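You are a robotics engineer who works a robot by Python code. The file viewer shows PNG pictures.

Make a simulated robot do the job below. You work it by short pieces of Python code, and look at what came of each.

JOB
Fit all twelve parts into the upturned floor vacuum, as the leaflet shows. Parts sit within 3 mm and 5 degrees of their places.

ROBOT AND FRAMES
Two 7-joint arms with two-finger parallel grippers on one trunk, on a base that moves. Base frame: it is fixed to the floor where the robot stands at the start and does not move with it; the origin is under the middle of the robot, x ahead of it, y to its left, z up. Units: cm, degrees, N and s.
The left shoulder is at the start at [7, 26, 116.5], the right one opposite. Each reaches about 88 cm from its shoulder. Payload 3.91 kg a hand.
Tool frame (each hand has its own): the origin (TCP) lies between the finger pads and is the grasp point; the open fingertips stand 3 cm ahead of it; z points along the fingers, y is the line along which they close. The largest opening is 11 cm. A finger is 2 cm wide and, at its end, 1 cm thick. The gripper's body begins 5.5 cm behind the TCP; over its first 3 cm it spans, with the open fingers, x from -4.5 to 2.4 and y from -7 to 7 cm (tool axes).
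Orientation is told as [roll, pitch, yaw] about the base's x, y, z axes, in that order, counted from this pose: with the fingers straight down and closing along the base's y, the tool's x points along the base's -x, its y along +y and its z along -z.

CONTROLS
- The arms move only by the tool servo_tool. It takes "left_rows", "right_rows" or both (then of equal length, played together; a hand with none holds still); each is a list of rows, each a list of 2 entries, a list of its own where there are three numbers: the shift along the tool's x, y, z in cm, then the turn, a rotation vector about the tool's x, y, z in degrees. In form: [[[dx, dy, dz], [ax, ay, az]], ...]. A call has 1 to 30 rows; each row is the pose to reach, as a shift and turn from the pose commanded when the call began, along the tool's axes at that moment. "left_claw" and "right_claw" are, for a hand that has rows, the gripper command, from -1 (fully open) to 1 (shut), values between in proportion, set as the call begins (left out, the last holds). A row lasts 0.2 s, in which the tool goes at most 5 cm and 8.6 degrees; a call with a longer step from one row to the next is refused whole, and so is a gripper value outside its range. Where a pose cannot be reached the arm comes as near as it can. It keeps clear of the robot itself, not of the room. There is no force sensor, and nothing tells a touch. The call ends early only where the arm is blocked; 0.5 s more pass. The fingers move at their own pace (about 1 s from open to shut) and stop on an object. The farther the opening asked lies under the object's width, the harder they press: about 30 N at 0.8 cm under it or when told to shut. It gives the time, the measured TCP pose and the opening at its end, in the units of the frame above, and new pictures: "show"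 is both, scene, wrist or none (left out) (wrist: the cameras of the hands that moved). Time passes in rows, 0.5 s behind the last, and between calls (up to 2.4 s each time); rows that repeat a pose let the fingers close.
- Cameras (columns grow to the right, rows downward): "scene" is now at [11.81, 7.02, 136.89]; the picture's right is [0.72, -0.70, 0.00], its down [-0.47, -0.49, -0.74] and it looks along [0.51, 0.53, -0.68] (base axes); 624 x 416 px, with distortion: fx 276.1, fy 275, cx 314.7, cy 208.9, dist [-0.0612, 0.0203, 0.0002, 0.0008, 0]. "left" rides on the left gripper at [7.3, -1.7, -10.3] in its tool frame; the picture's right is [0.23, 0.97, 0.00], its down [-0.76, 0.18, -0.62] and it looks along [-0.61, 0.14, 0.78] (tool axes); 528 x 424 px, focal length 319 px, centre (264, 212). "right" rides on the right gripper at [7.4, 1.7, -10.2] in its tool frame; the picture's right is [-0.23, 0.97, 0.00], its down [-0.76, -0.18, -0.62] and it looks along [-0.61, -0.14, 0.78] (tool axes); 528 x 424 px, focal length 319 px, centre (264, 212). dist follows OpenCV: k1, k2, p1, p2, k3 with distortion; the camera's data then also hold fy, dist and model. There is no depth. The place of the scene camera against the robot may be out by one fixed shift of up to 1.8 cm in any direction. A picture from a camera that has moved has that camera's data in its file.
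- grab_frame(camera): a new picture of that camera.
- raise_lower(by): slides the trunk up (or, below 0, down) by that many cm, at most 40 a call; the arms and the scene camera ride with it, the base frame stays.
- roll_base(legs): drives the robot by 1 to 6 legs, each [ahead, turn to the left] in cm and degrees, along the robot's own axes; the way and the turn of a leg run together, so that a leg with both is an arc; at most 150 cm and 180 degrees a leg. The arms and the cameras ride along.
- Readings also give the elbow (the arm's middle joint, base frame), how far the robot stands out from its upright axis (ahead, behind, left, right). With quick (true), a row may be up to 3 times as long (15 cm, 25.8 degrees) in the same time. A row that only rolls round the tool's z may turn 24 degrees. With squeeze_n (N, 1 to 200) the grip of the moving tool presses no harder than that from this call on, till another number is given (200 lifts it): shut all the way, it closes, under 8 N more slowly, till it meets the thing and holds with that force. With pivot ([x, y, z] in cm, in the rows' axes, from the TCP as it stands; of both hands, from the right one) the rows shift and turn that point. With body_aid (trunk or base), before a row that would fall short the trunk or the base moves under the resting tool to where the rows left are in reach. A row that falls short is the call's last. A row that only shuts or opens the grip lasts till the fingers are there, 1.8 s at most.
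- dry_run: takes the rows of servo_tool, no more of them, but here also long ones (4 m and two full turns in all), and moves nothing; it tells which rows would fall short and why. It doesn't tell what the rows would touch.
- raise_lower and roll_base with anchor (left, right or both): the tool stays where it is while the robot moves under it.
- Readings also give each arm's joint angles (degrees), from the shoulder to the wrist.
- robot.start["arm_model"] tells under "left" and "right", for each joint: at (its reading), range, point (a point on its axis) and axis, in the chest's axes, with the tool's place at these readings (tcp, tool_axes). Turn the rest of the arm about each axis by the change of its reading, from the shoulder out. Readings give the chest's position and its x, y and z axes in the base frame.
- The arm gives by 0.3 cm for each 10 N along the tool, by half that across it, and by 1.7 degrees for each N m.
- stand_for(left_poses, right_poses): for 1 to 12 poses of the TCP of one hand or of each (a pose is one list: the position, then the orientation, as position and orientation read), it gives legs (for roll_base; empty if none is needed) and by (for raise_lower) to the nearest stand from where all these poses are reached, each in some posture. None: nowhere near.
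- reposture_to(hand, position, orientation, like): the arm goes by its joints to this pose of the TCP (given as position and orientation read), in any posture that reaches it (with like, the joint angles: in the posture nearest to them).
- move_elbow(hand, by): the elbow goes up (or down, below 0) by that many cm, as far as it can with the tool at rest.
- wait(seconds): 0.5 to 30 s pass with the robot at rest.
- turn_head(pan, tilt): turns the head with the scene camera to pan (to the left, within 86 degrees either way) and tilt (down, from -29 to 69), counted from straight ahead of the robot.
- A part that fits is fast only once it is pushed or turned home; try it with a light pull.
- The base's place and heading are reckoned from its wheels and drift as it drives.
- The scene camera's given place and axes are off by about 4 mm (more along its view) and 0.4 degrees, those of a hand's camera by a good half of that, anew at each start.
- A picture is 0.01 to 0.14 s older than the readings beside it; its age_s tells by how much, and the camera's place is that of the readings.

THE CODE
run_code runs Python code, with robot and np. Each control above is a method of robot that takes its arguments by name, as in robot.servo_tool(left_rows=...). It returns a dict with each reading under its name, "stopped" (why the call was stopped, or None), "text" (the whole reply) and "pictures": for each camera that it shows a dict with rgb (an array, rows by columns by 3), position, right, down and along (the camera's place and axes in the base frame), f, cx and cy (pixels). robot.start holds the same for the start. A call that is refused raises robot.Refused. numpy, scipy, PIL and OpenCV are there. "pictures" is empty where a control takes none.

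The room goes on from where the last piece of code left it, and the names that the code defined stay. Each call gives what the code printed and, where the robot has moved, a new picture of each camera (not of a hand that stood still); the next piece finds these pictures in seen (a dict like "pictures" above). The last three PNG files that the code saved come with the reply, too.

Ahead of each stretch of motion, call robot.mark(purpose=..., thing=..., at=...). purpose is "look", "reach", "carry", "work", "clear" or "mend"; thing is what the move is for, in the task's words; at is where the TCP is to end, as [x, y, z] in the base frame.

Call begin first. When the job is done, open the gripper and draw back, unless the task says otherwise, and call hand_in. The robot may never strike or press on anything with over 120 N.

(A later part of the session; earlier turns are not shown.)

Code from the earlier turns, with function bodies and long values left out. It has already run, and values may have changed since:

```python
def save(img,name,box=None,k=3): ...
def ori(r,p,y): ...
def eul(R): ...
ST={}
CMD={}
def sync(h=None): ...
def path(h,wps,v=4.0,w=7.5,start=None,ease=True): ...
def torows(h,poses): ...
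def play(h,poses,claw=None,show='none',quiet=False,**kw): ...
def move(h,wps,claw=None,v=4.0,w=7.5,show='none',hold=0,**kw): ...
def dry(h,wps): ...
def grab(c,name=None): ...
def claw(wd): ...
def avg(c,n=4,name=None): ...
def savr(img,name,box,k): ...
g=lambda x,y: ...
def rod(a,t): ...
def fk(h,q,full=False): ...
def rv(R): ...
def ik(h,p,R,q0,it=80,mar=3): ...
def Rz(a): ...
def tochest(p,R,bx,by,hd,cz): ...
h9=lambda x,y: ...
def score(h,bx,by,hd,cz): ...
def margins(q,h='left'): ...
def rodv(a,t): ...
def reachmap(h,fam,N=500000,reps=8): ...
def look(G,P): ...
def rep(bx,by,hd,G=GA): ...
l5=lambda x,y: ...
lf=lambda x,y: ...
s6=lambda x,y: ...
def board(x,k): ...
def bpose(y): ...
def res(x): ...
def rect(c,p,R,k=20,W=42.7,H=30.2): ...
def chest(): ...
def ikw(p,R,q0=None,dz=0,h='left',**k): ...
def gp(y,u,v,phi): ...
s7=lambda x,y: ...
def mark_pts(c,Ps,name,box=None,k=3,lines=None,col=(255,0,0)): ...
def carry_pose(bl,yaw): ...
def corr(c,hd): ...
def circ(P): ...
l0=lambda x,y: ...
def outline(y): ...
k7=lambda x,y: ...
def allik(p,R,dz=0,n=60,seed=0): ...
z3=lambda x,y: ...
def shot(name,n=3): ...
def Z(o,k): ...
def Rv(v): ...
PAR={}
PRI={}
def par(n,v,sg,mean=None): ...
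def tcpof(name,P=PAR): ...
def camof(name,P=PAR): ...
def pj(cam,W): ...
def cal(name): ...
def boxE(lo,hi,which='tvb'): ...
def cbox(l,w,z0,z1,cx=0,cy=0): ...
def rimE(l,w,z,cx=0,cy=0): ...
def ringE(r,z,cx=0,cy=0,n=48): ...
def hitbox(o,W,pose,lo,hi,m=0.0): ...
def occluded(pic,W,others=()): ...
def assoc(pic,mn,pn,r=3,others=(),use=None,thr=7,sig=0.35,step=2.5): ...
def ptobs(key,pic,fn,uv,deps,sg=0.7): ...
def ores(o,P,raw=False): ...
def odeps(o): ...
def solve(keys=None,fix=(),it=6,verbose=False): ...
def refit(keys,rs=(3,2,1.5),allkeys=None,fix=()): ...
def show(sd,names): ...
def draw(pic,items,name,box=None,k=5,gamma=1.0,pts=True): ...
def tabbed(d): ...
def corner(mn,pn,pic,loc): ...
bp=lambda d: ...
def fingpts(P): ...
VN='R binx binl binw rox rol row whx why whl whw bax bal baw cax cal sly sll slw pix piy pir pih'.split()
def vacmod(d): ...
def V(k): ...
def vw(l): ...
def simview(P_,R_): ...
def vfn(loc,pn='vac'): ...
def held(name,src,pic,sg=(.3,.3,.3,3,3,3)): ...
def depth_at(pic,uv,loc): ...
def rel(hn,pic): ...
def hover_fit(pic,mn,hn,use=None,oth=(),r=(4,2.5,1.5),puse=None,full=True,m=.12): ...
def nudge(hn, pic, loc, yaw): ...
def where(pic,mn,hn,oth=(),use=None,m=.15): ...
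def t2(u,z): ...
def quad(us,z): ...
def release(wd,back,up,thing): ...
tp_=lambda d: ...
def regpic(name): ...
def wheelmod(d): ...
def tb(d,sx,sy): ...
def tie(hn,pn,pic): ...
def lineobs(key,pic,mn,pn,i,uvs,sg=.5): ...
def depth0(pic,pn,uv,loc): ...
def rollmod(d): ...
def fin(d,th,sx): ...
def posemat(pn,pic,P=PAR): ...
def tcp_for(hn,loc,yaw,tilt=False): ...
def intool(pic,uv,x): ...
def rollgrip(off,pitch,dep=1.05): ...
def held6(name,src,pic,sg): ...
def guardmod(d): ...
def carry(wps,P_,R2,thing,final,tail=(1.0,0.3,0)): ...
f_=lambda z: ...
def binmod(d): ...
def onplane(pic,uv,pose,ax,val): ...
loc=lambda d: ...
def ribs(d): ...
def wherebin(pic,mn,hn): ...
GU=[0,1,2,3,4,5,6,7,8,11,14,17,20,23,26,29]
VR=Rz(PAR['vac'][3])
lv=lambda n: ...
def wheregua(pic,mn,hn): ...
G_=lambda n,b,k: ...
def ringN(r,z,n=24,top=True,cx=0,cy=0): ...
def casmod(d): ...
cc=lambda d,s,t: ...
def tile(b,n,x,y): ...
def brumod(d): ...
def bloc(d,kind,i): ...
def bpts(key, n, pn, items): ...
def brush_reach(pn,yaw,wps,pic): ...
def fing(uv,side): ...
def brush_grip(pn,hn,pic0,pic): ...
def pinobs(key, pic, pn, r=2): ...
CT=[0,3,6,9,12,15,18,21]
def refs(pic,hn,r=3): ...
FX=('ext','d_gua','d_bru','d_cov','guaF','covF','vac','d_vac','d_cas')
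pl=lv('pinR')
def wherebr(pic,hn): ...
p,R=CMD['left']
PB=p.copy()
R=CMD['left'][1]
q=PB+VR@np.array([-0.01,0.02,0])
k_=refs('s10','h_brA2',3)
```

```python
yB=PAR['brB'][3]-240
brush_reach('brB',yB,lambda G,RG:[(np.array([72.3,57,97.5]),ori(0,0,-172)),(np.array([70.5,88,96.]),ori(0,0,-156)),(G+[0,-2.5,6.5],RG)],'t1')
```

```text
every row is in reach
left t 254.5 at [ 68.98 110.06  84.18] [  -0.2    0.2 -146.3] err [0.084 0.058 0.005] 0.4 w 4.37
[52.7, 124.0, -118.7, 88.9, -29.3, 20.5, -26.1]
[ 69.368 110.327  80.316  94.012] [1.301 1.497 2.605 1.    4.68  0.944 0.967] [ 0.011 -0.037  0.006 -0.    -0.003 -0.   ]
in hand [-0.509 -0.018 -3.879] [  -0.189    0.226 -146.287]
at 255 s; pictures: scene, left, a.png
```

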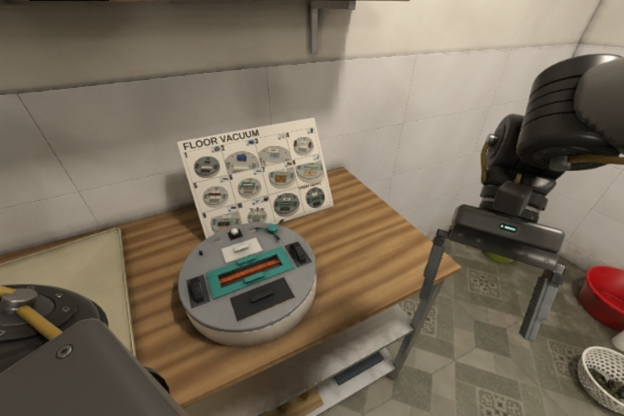

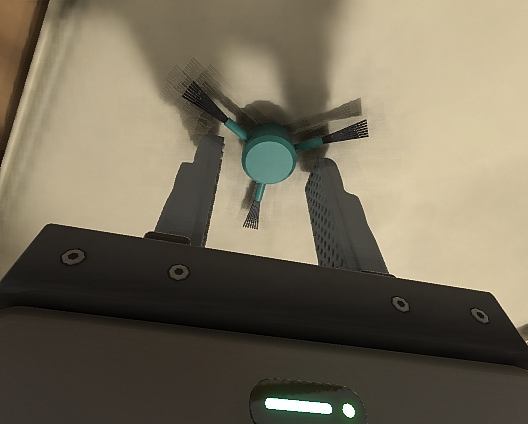

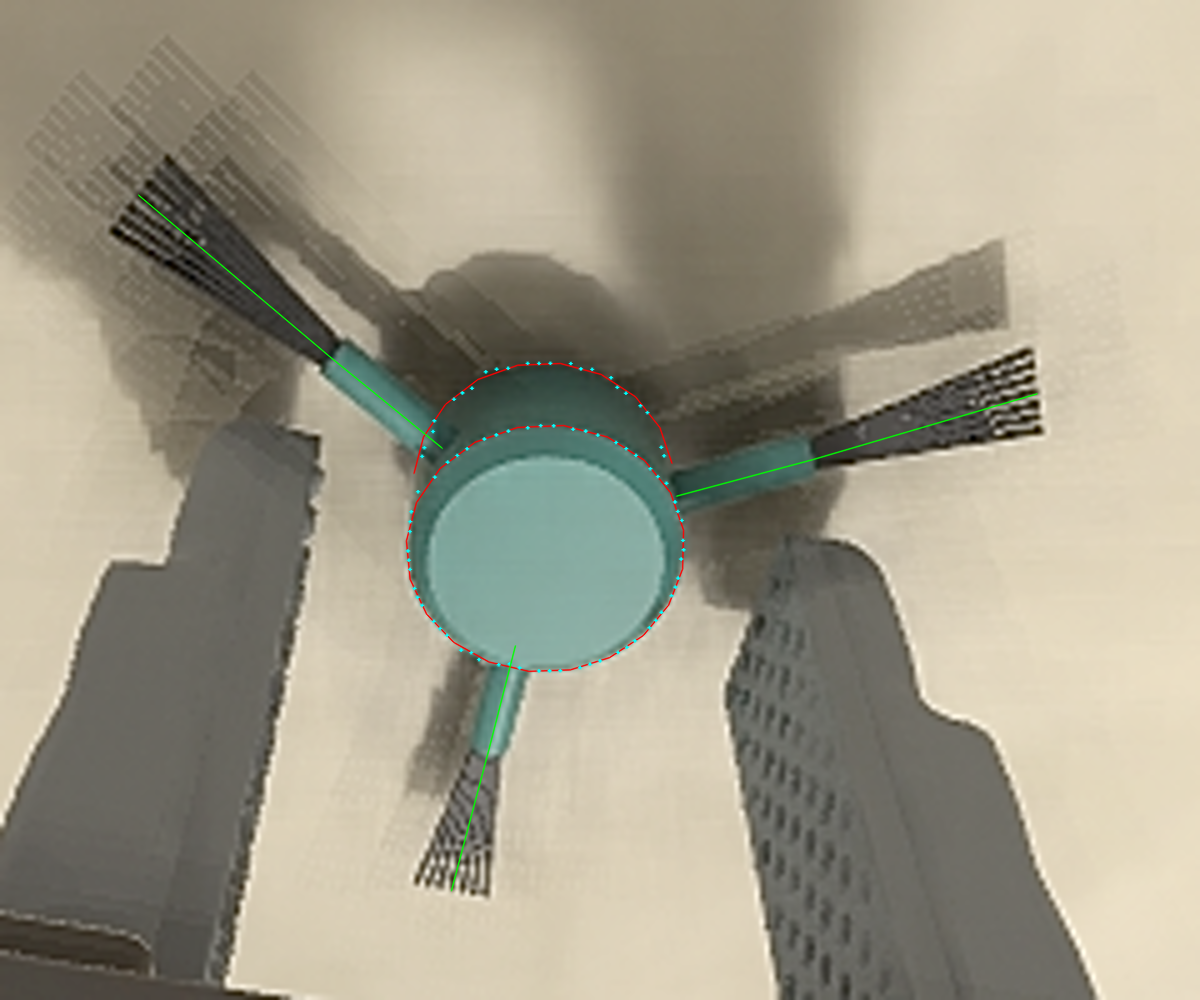

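```python
brush_grip('brB','h_brB','t1','t2')
```

```text
left t 255.6 at [ 68.85 110.1   83.6 ] [  -0.2    0.2 -145.7] err [0.014 0.131 0.004] 0.4 w 2.44
[-0.624  0.1   -3.295]
[-0.66  -0.001 -3.283 -0.484 -0.064 -0.288] [0.023 0.013 0.042 1.616 0.48  0.421]
at 256 s; pictures: scene, left, a.png
```

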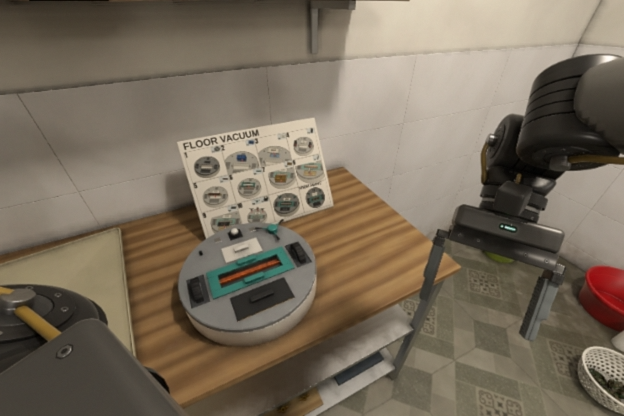

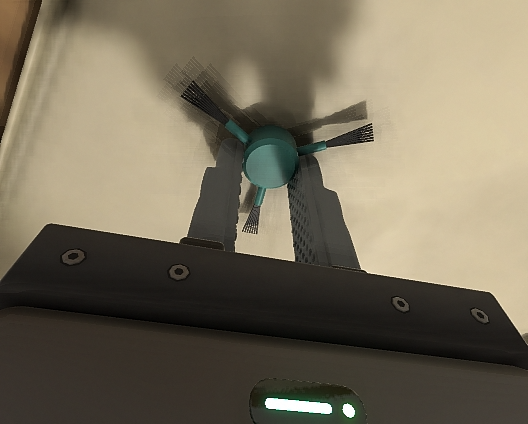

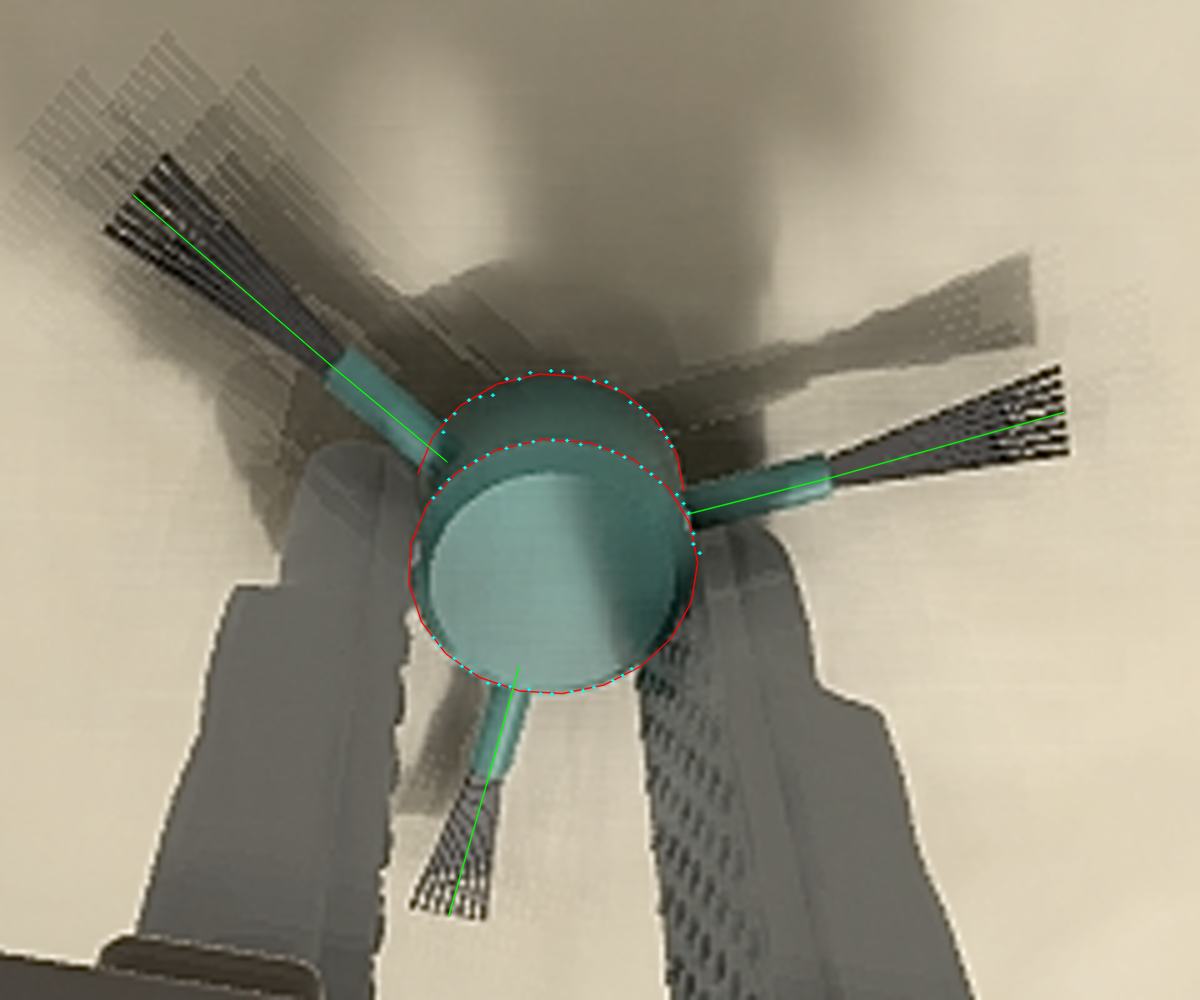

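```python
p,R=CMD['left']
P_,R2=tcp_for('h_brB',[V('pix'),V('piy'),5.2],180);P_=P_+[0.0,0.08,0.12]
Pf,_=tcp_for('h_brB',[V('pix'),V('piy'),0],180)
print(P_,Pf,eul(R2))
wps=[(p+[0,0,3],R),(p+[.3,-5,10],ori(0,0,-150)),(np.array([70.5,82,98.3]),ori(0,0,-168)),(P_+[0,2.5,2.8],R2),(P_+[0,0,1.8],R2)]
if carry(wps,P_,R2,'side brush',Pf):
    par('h_brB2',PAR['h_brB'],[.04,.03,.04,.8,.3,.5])
    shot('t3');regpic('t3')
    assoc('t3','bru','h_brB2',r=2,thr=5)
    sd=refit(refs('t3','h_brB2',3)+[('t3','bru','h_brB2')],(2.5,1.5,1.3),fix=FX)
    print(PAR['h_brB2'],*rel('h_brB2','t3'),PAR['p_t3'])
    PRI['d_pin']=(PAR['d_pin'].copy(),np.array([.02,.05]))
    pinobs(0,'t3','pinL');sd=refit([('t3','pin','pinL')],(2,1.5,1.2),fix=FX+('p_t3',));pl=lv('pinL');print(pl,PAR['d_pin'])
    draw('t3',[('cov','covF'),('gua','guaF'),('vac','vac'),('bru','h_brB2'),('arms','h_brB2')],'a.png',(150,0,528,300),3.5,gamma=.9)
    draw('t3',[('pin','pinL'),('bru','h_brB2')],'b.png',(235,85,315,165),10,gamma=.6)
```

```text
[71.277 64.51  95.722] [71.277 64.43  90.402] [   0.       0.    -175.597]
every row is in reach
left t 259.7 at [71.18 64.44 95.63] [   0.1    0.3 -175.4] err [-0.097 -0.07  -0.092] 0.4 w 2.44
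[-16.0, 118.1, -5.6, 119.9, -56.7, 12.0, 9.9]
[-0.647 -0.001 -3.295 -0.502 -0.027 -0.292] [9.377 9.502 5.303] [   0.118    0.081 -179.864] [ 0.013  0.088  0.025 -0.04  -0.062 -0.081]
[ 9.425  9.449 -0.001] [0.406 0.927]
at 260 s; pictures: scene, left, a.png, b.png
```

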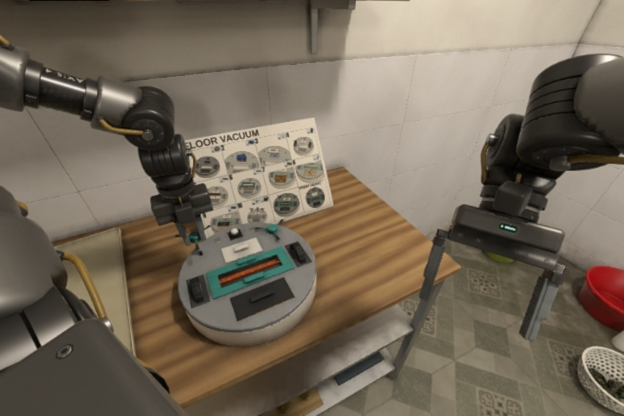

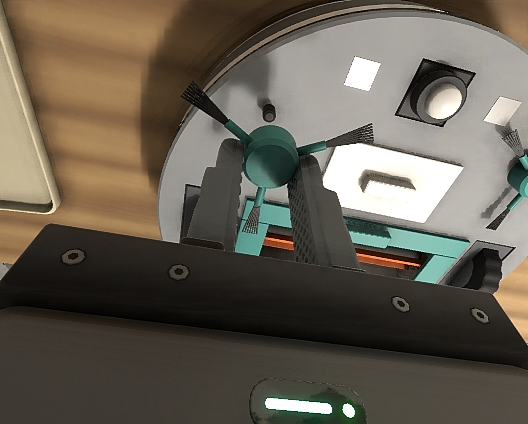

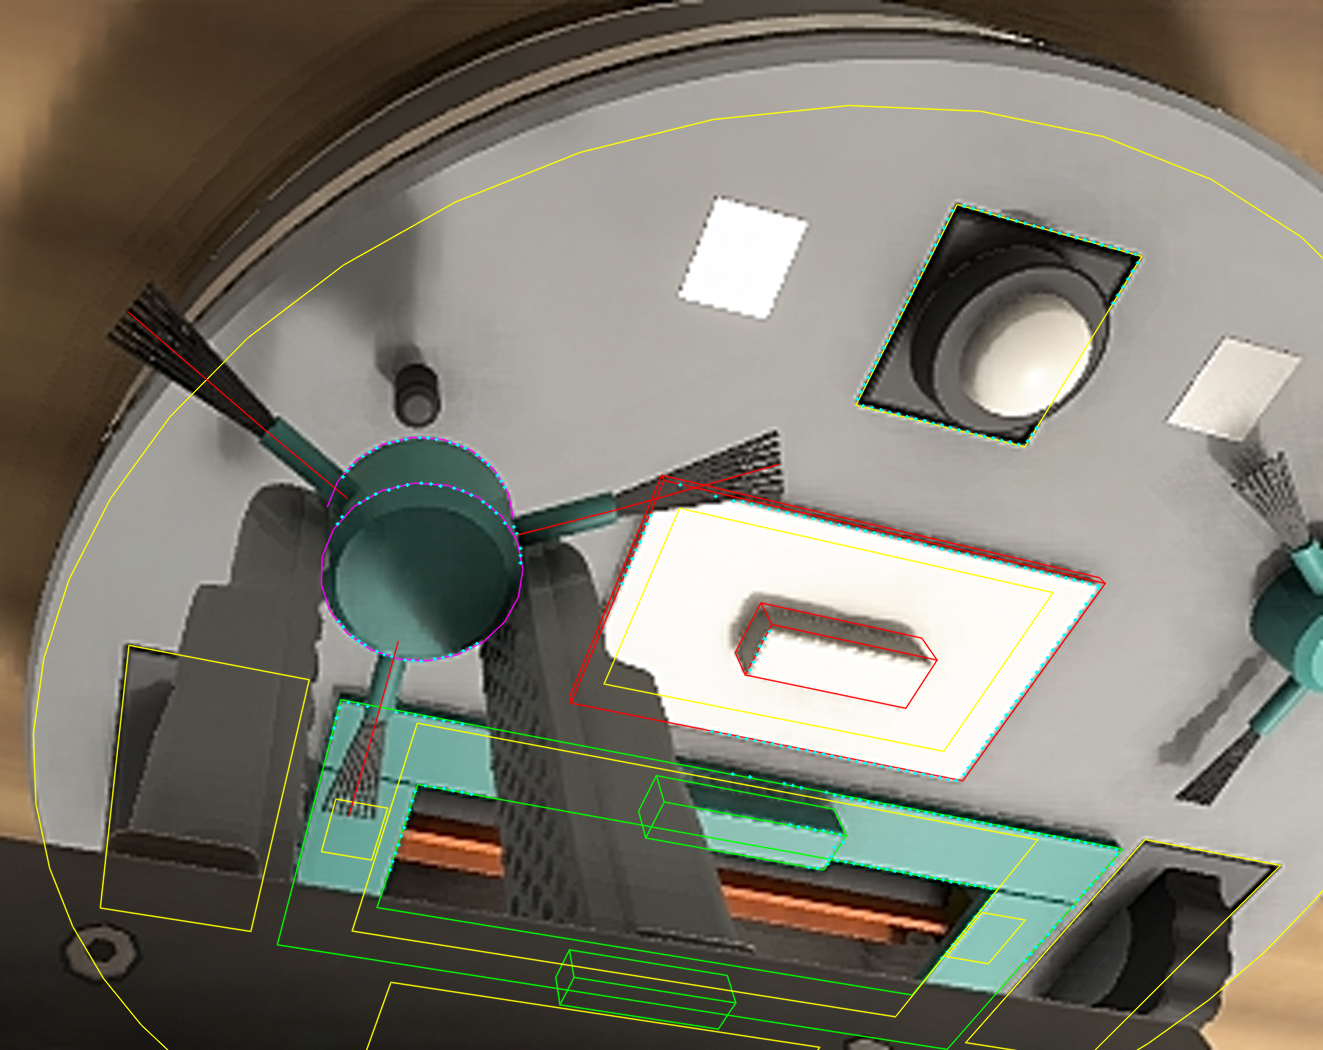

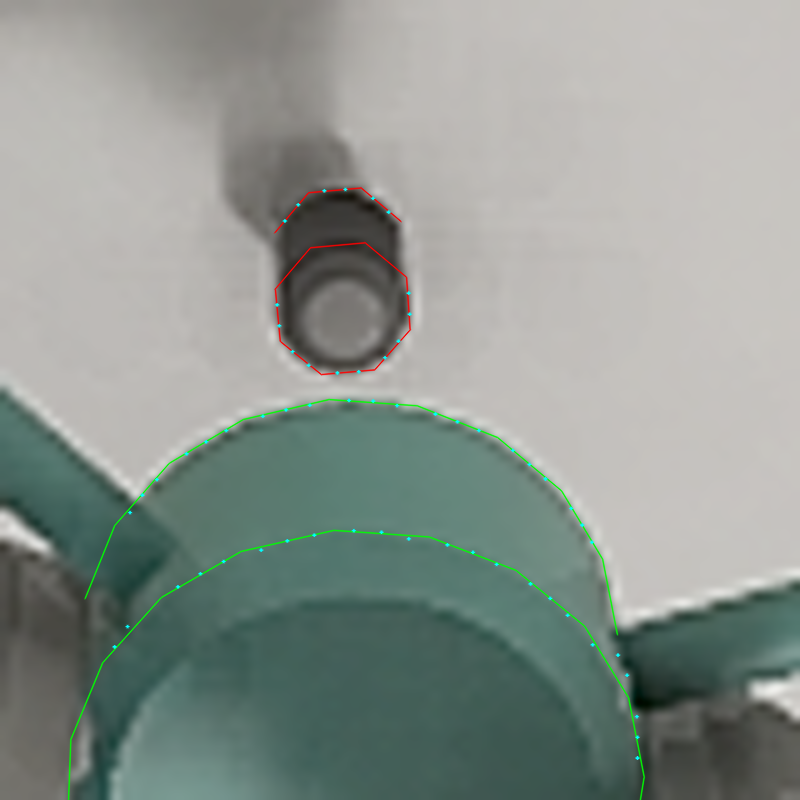

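```python
P1,R1=nudge('h_brB2','t3',[pl[0],pl[1],1.45],180)
play('left',[(P1+[0,0,d],R1) for d in (2.8,1.4,0.5,0.15,0)])
wherebr('t4','h_brB2')
draw('t4',[('cov','covF'),('gua','guaF'),('vac','vac'),('bru','h_brB2'),('pin','pinL')],'a.png',(150,0,528,300),3,gamma=.9)
```

```text
left t 261.1 at [71.34 64.5  91.73] [   0.     0.3 -176. ] err [ 0.012  0.038 -0.139] 0.4 w 2.44
rel [9.495 9.426 1.297] [ -0.063   0.13  179.475] tcp-cmd [ 0.042  0.01  -0.163] pic [ 0.062  0.033 -0.033  0.082 -0.126 -0.15 ]
at 261 s; pictures: scene, left, a.png
```

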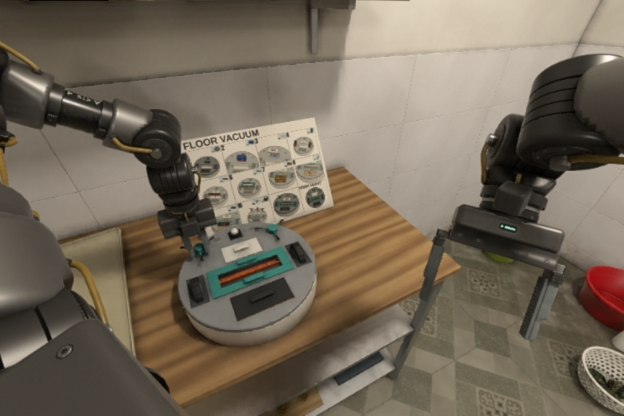

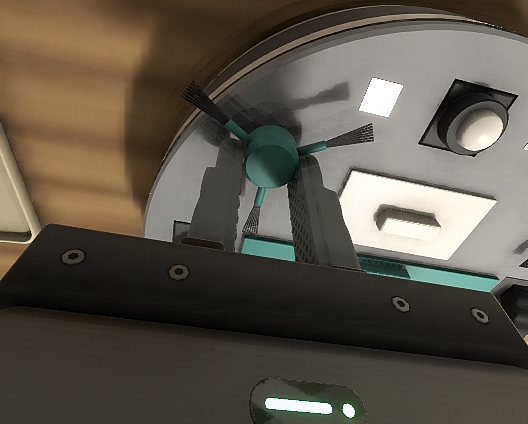

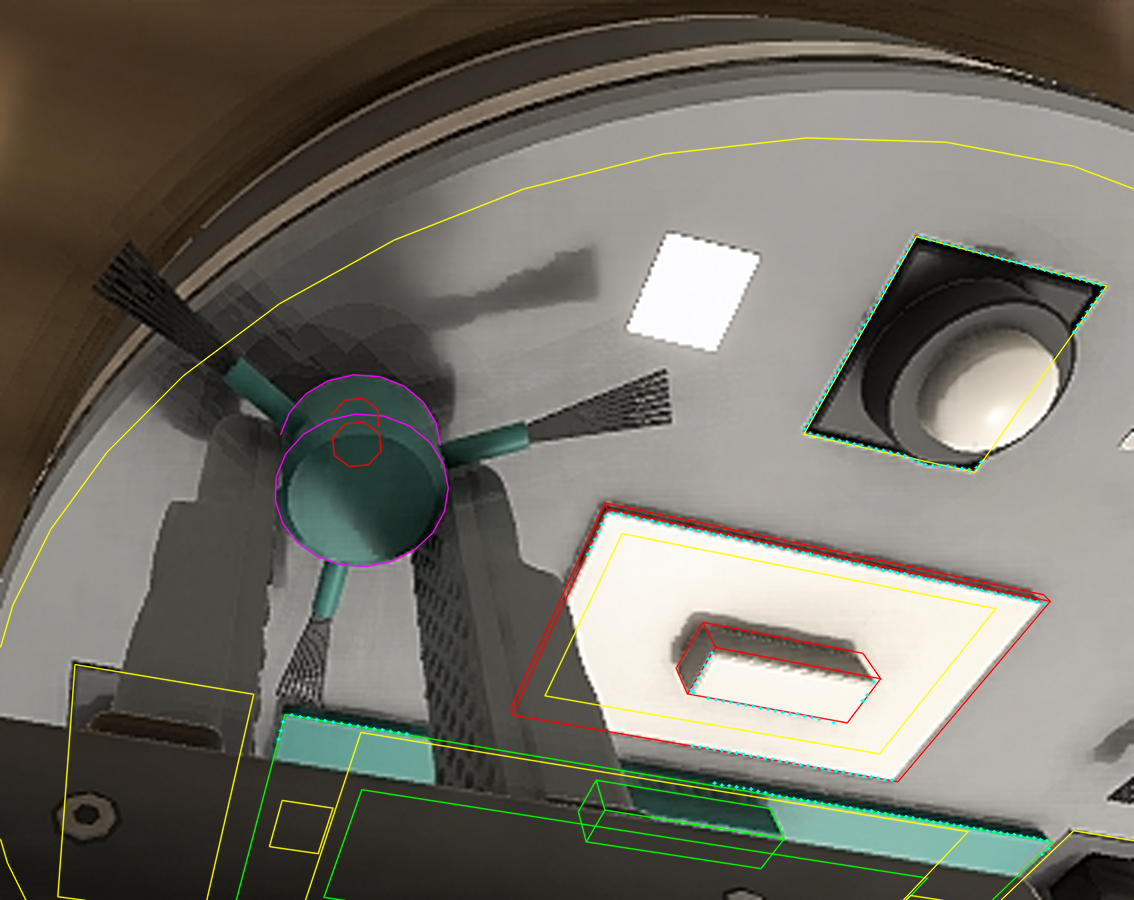

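```python
P1,R1=nudge('h_brB2','t4',[pl[0]+.01,pl[1],1.2],180)
print(P1-CMD['left'][0])
play('left',[(P1,R1),(P1-[0,0,.3],R1),(P1-[0,0,.7],R1)])
wherebr('t5','h_brB2')
ok=tcpof('t5')[0][2]-CMD['left'][0][2]<0.05 and rel('h_brB2','t5')[0][2]<0.7
print(ok)
if ok:
    p,R=CMD['left'];h=rel('h_brB2','t5')[0][2]
    robot.mark(purpose='work',thing='side brush',at=(p-[0,0,h]).round(1).tolist())
    play('left',[(p-[0,0,d],R) for d in (0.35,h+.25,h+.55)])
    wherebr('t6','h_brB2')
    draw('t6',[('cov','covF'),('gua','guaF'),('vac','vac'),('bru','h_brB2'),('pin','pinL'),('arms','h_brB2')],'a.png',(150,60,400,250),4,gamma=.7,pts=False)
```

```text
[-0.061  0.013 -0.097]
left t 262.1 at [71.31 64.51 90.97] [   0.2    0.2 -175.5] err [ 0.042  0.034 -0.101] 0.4 w 2.44
rel [9.416 9.487 0.525] [   0.156    0.011 -179.893] tcp-cmd [ 0.026  0.058 -0.136] pic [ 0.047  0.018 -0.06  -0.036 -0.08  -0.024]
True
left t 262.9 at [71.27 64.51 90.41] [   0.1    0.8 -175.3] err [0.002 0.034 0.414] 0.8 w 2.44
rel [9.431 9.44  0.017] [   0.133    0.615 -179.788] tcp-cmd [0.011 0.007 0.424] pic [ 0.042 -0.067  0.002 -0.103 -0.1   -0.06 ]
at 263 s; pictures: scene, left, a.png
```

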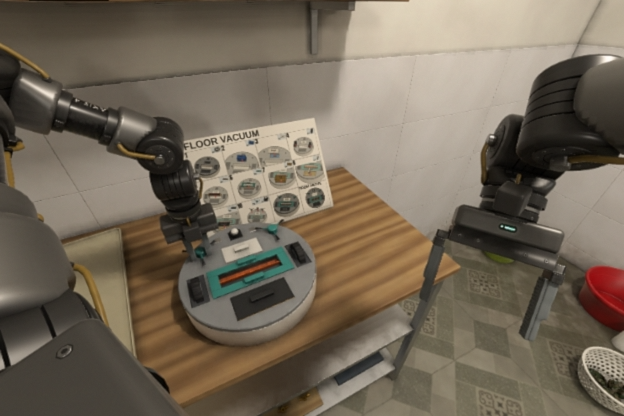

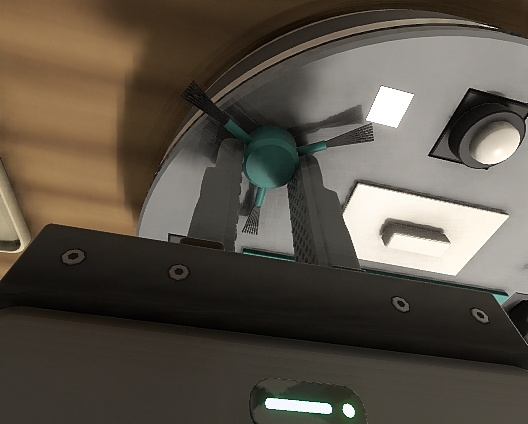

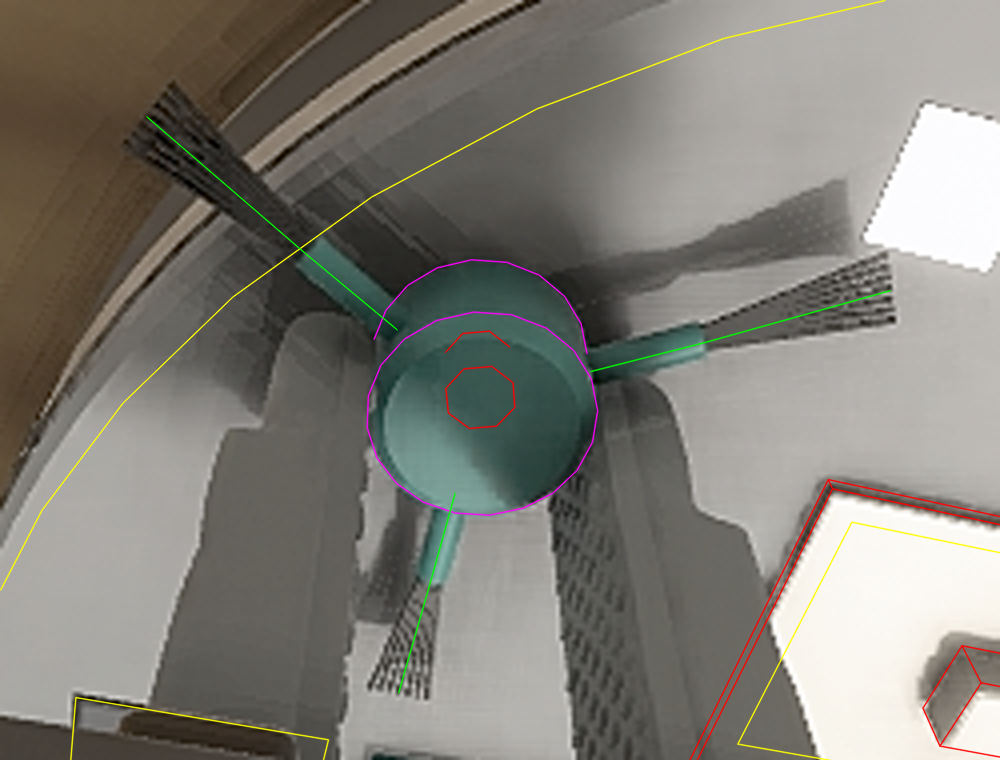

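```python
p,R=CMD['left'];E_=p+[0,0,14.5]
r=dry('left',[(p+[0,0,d],R) for d in (3,7,11,14.5)])
if 'every row' in r['text']:
    robot.mark(purpose='clear',thing='side brush',at=E_.round(1).tolist())
    play('left',[(p+[0,0,.5],R)],claw=claw(4.6),quiet=True);print('opened to',ST['left_grip_width'])
    move('left',[(p+[0,0,4],R),(E_,R)],v=3.0)
    shot('z1');regpic('z1')
    par('brBF',[*vw([pl[0],pl[1],0]),PAR['vac'][3]+180],[.2,.2,.2,3])
    assoc('z1','gua','guaF',r=3,use=GU);assoc('z1','cov','covF',r=3,use=CT);refit([('z1','gua','guaF'),('z1','cov','covF')],(3,2,1.3),fix=FX)
    assoc('z1','bru','brBF',r=2,thr=5);refit([('z1','bru','brBF')],(2,1.3),fix=FX+('p_z1',));print(lv('brBF'),PAR['p_z1'])
    draw('z1',[('bru','brBF'),('arms','brBF'),('bru','brAF'),('arms','brAF'),('cas','casF'),('cov','covF'),('gua','guaF'),('lid','lidF'),('wh','whAF'),('wh','whBF')],'a.png',(170,0,528,290),4,gamma=.8,pts=False)
    sc=avg('scene',4,'scZ');save(sc,'b.png',(160,105,350,355),5)
    for n in ['covF','guaF','binF','lidF','whAF','whBF','brAF','brBF']: print(n,lv(n).round(2),round(PAR[n][3]-PAR['vac'][3],1))
    print({k:round(V(k),2) for k in VN})
```

```text
every row is in reach
opened to 4.54
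left t 265.4 at [ 71.09  64.59 104.34] [  -0.2    0.2 -175.2] err [-0.178  0.114 -0.156] 0.3 w 4.54
[9.485 9.497 0.132] [ 0.062  0.076  0.09  -0.024 -0.019 -0.107]
covF [ 6.23 -0.03  0.03] 89.8
guaF [-1.21  0.03  0.14] 89.9
binF [-9.31  0.01 -4.83] -89.9
lidF [-9.33  0.05  0.13] -89.7
whAF [ -1.18 -12.05  -4.4 ] 0.1
whBF [-1.2  12.01 -4.35] 0.0
brAF [ 9.41 -9.45  0.02] 180.0
brBF [9.48 9.5  0.13] 180.1
{'R': np.float64(15.7), 'binx': np.float64(-9.29), 'binl': np.float64(5.97), 'binw': np.float64(12.41), 'rox': np.float64(-1.2), 'rol': np.float64(6.79), 'row': np.float64(15.24), 'whx': np.float64(-1.2), 'why': np.float64(12.01), 'whl': np.float64(7.98), 'whw': np.float64(3.78), 'bax': np.float64(6.2), 'bal': np.float64(4.18), 'baw': np.float64(8.02), 'cax': np.float64(12.61), 'cal': np.float64(3.41), 'sly': np.float64(8.3), 'sll': np.float64(1.7), 'slw': np.float64(1.23), 'pix': np.float64(9.39), 'piy': np.float64(9.39), 'pir': np.float64(0.25), 'pih': np.float64(0.85)}
at 265 s; pictures: scene, left, a.png, b.png
```

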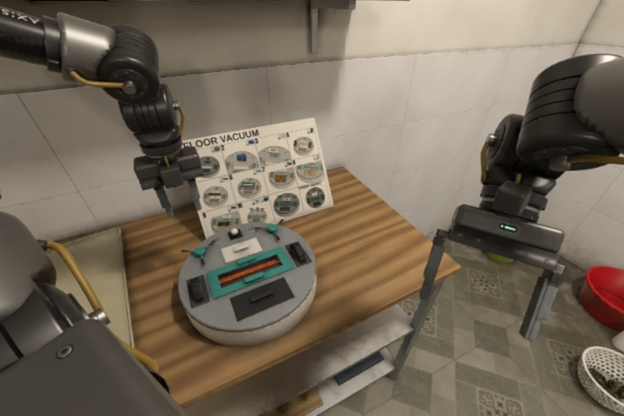

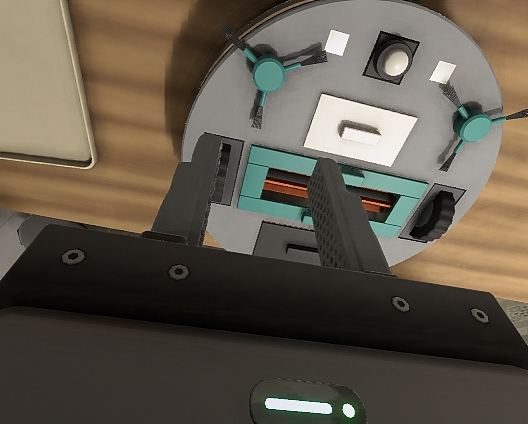

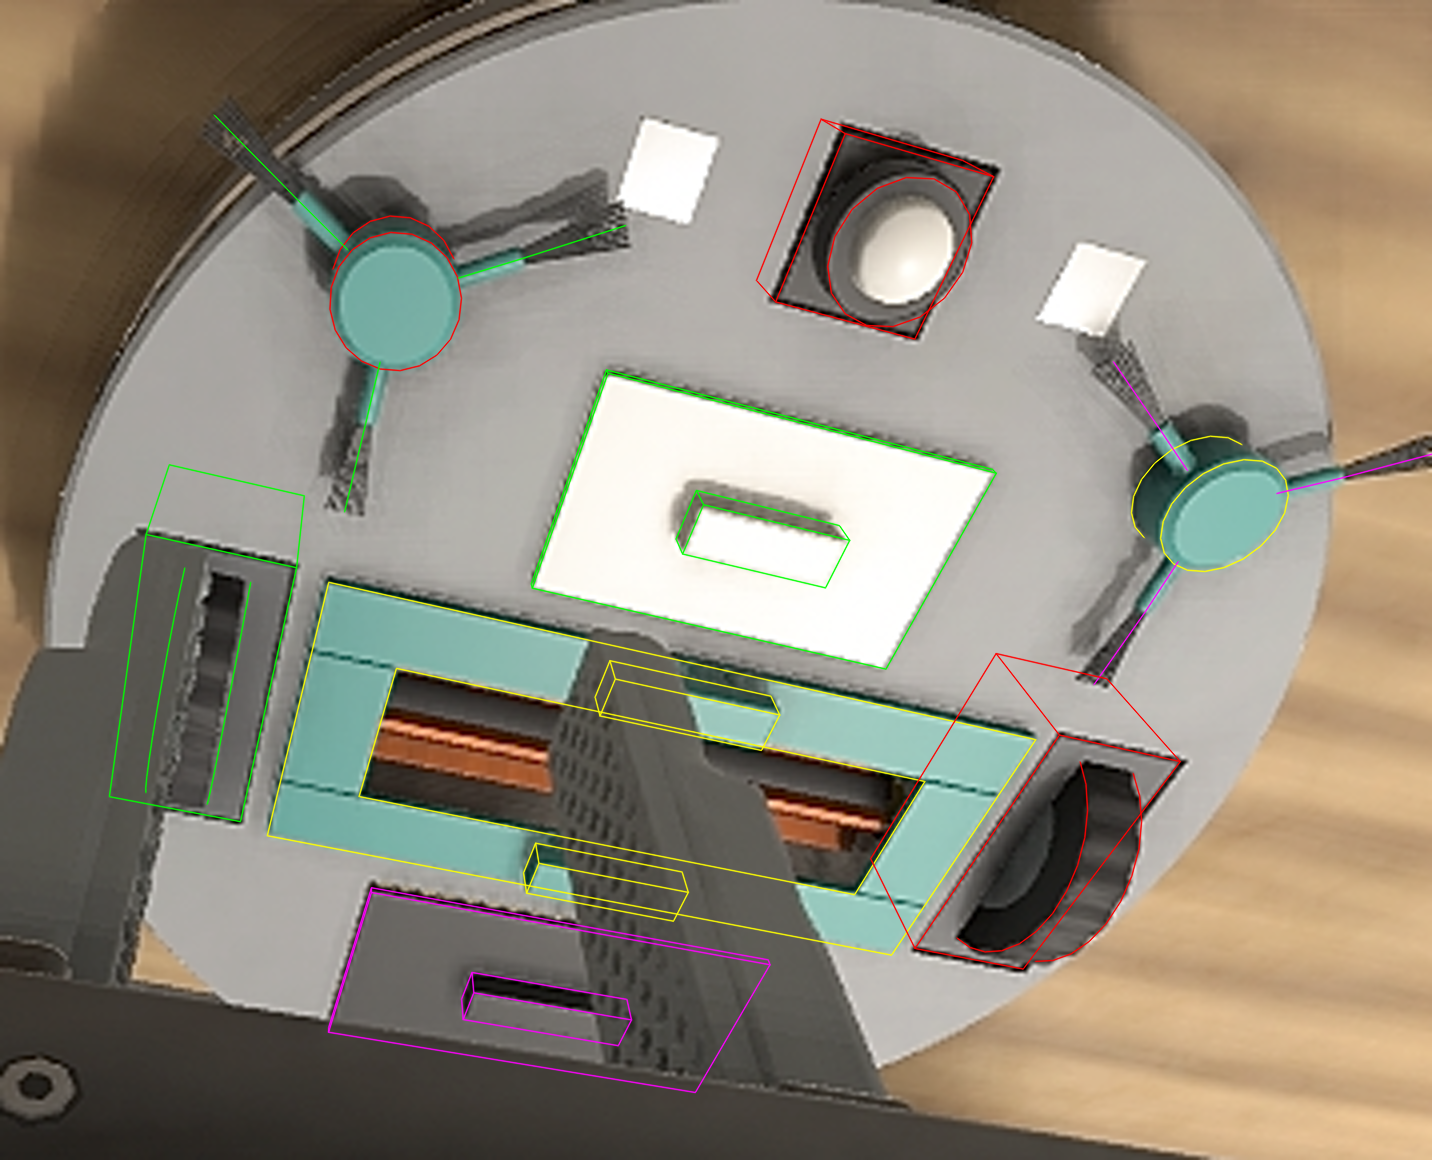

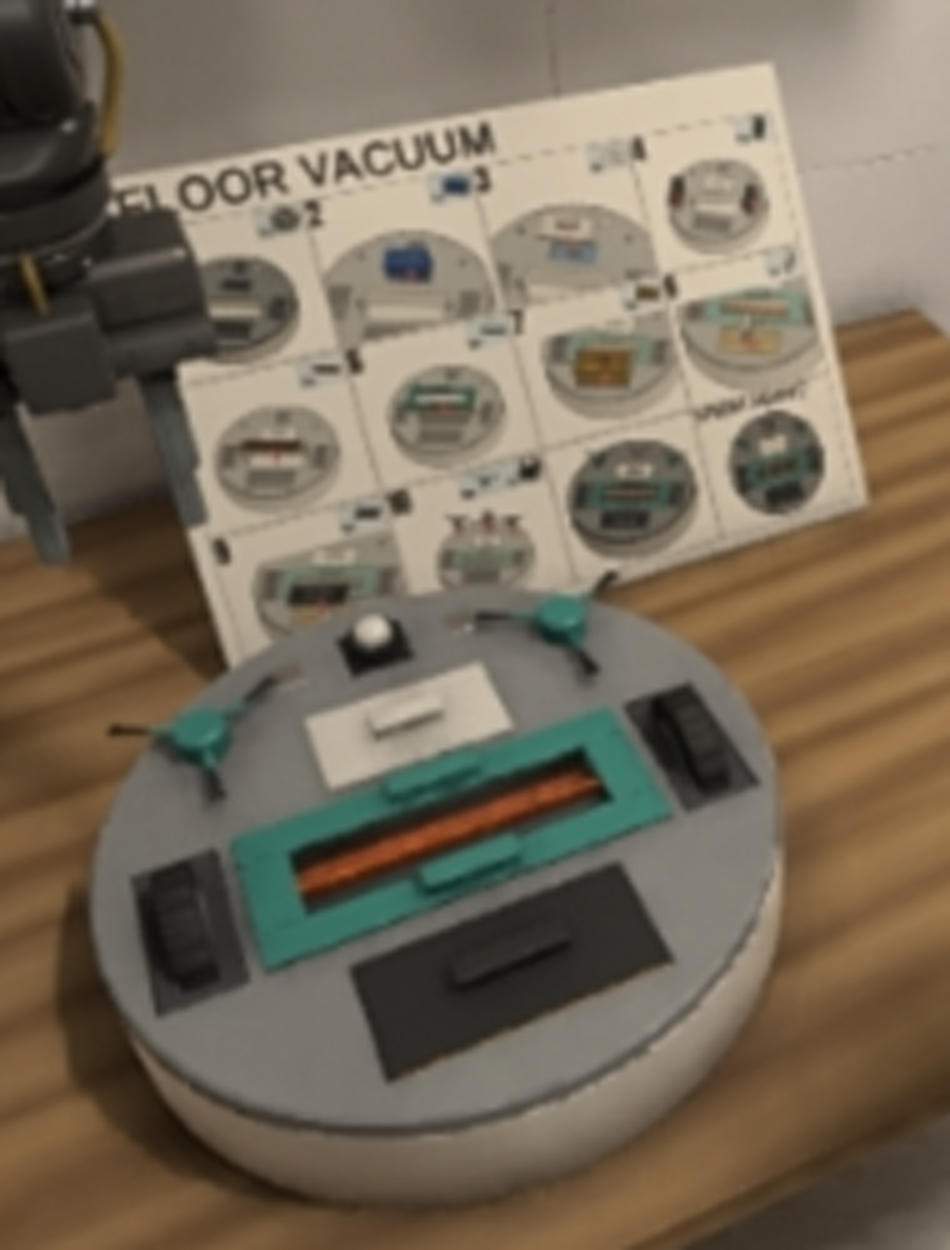

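Request:
hand_in()

```text
Handed in.
```

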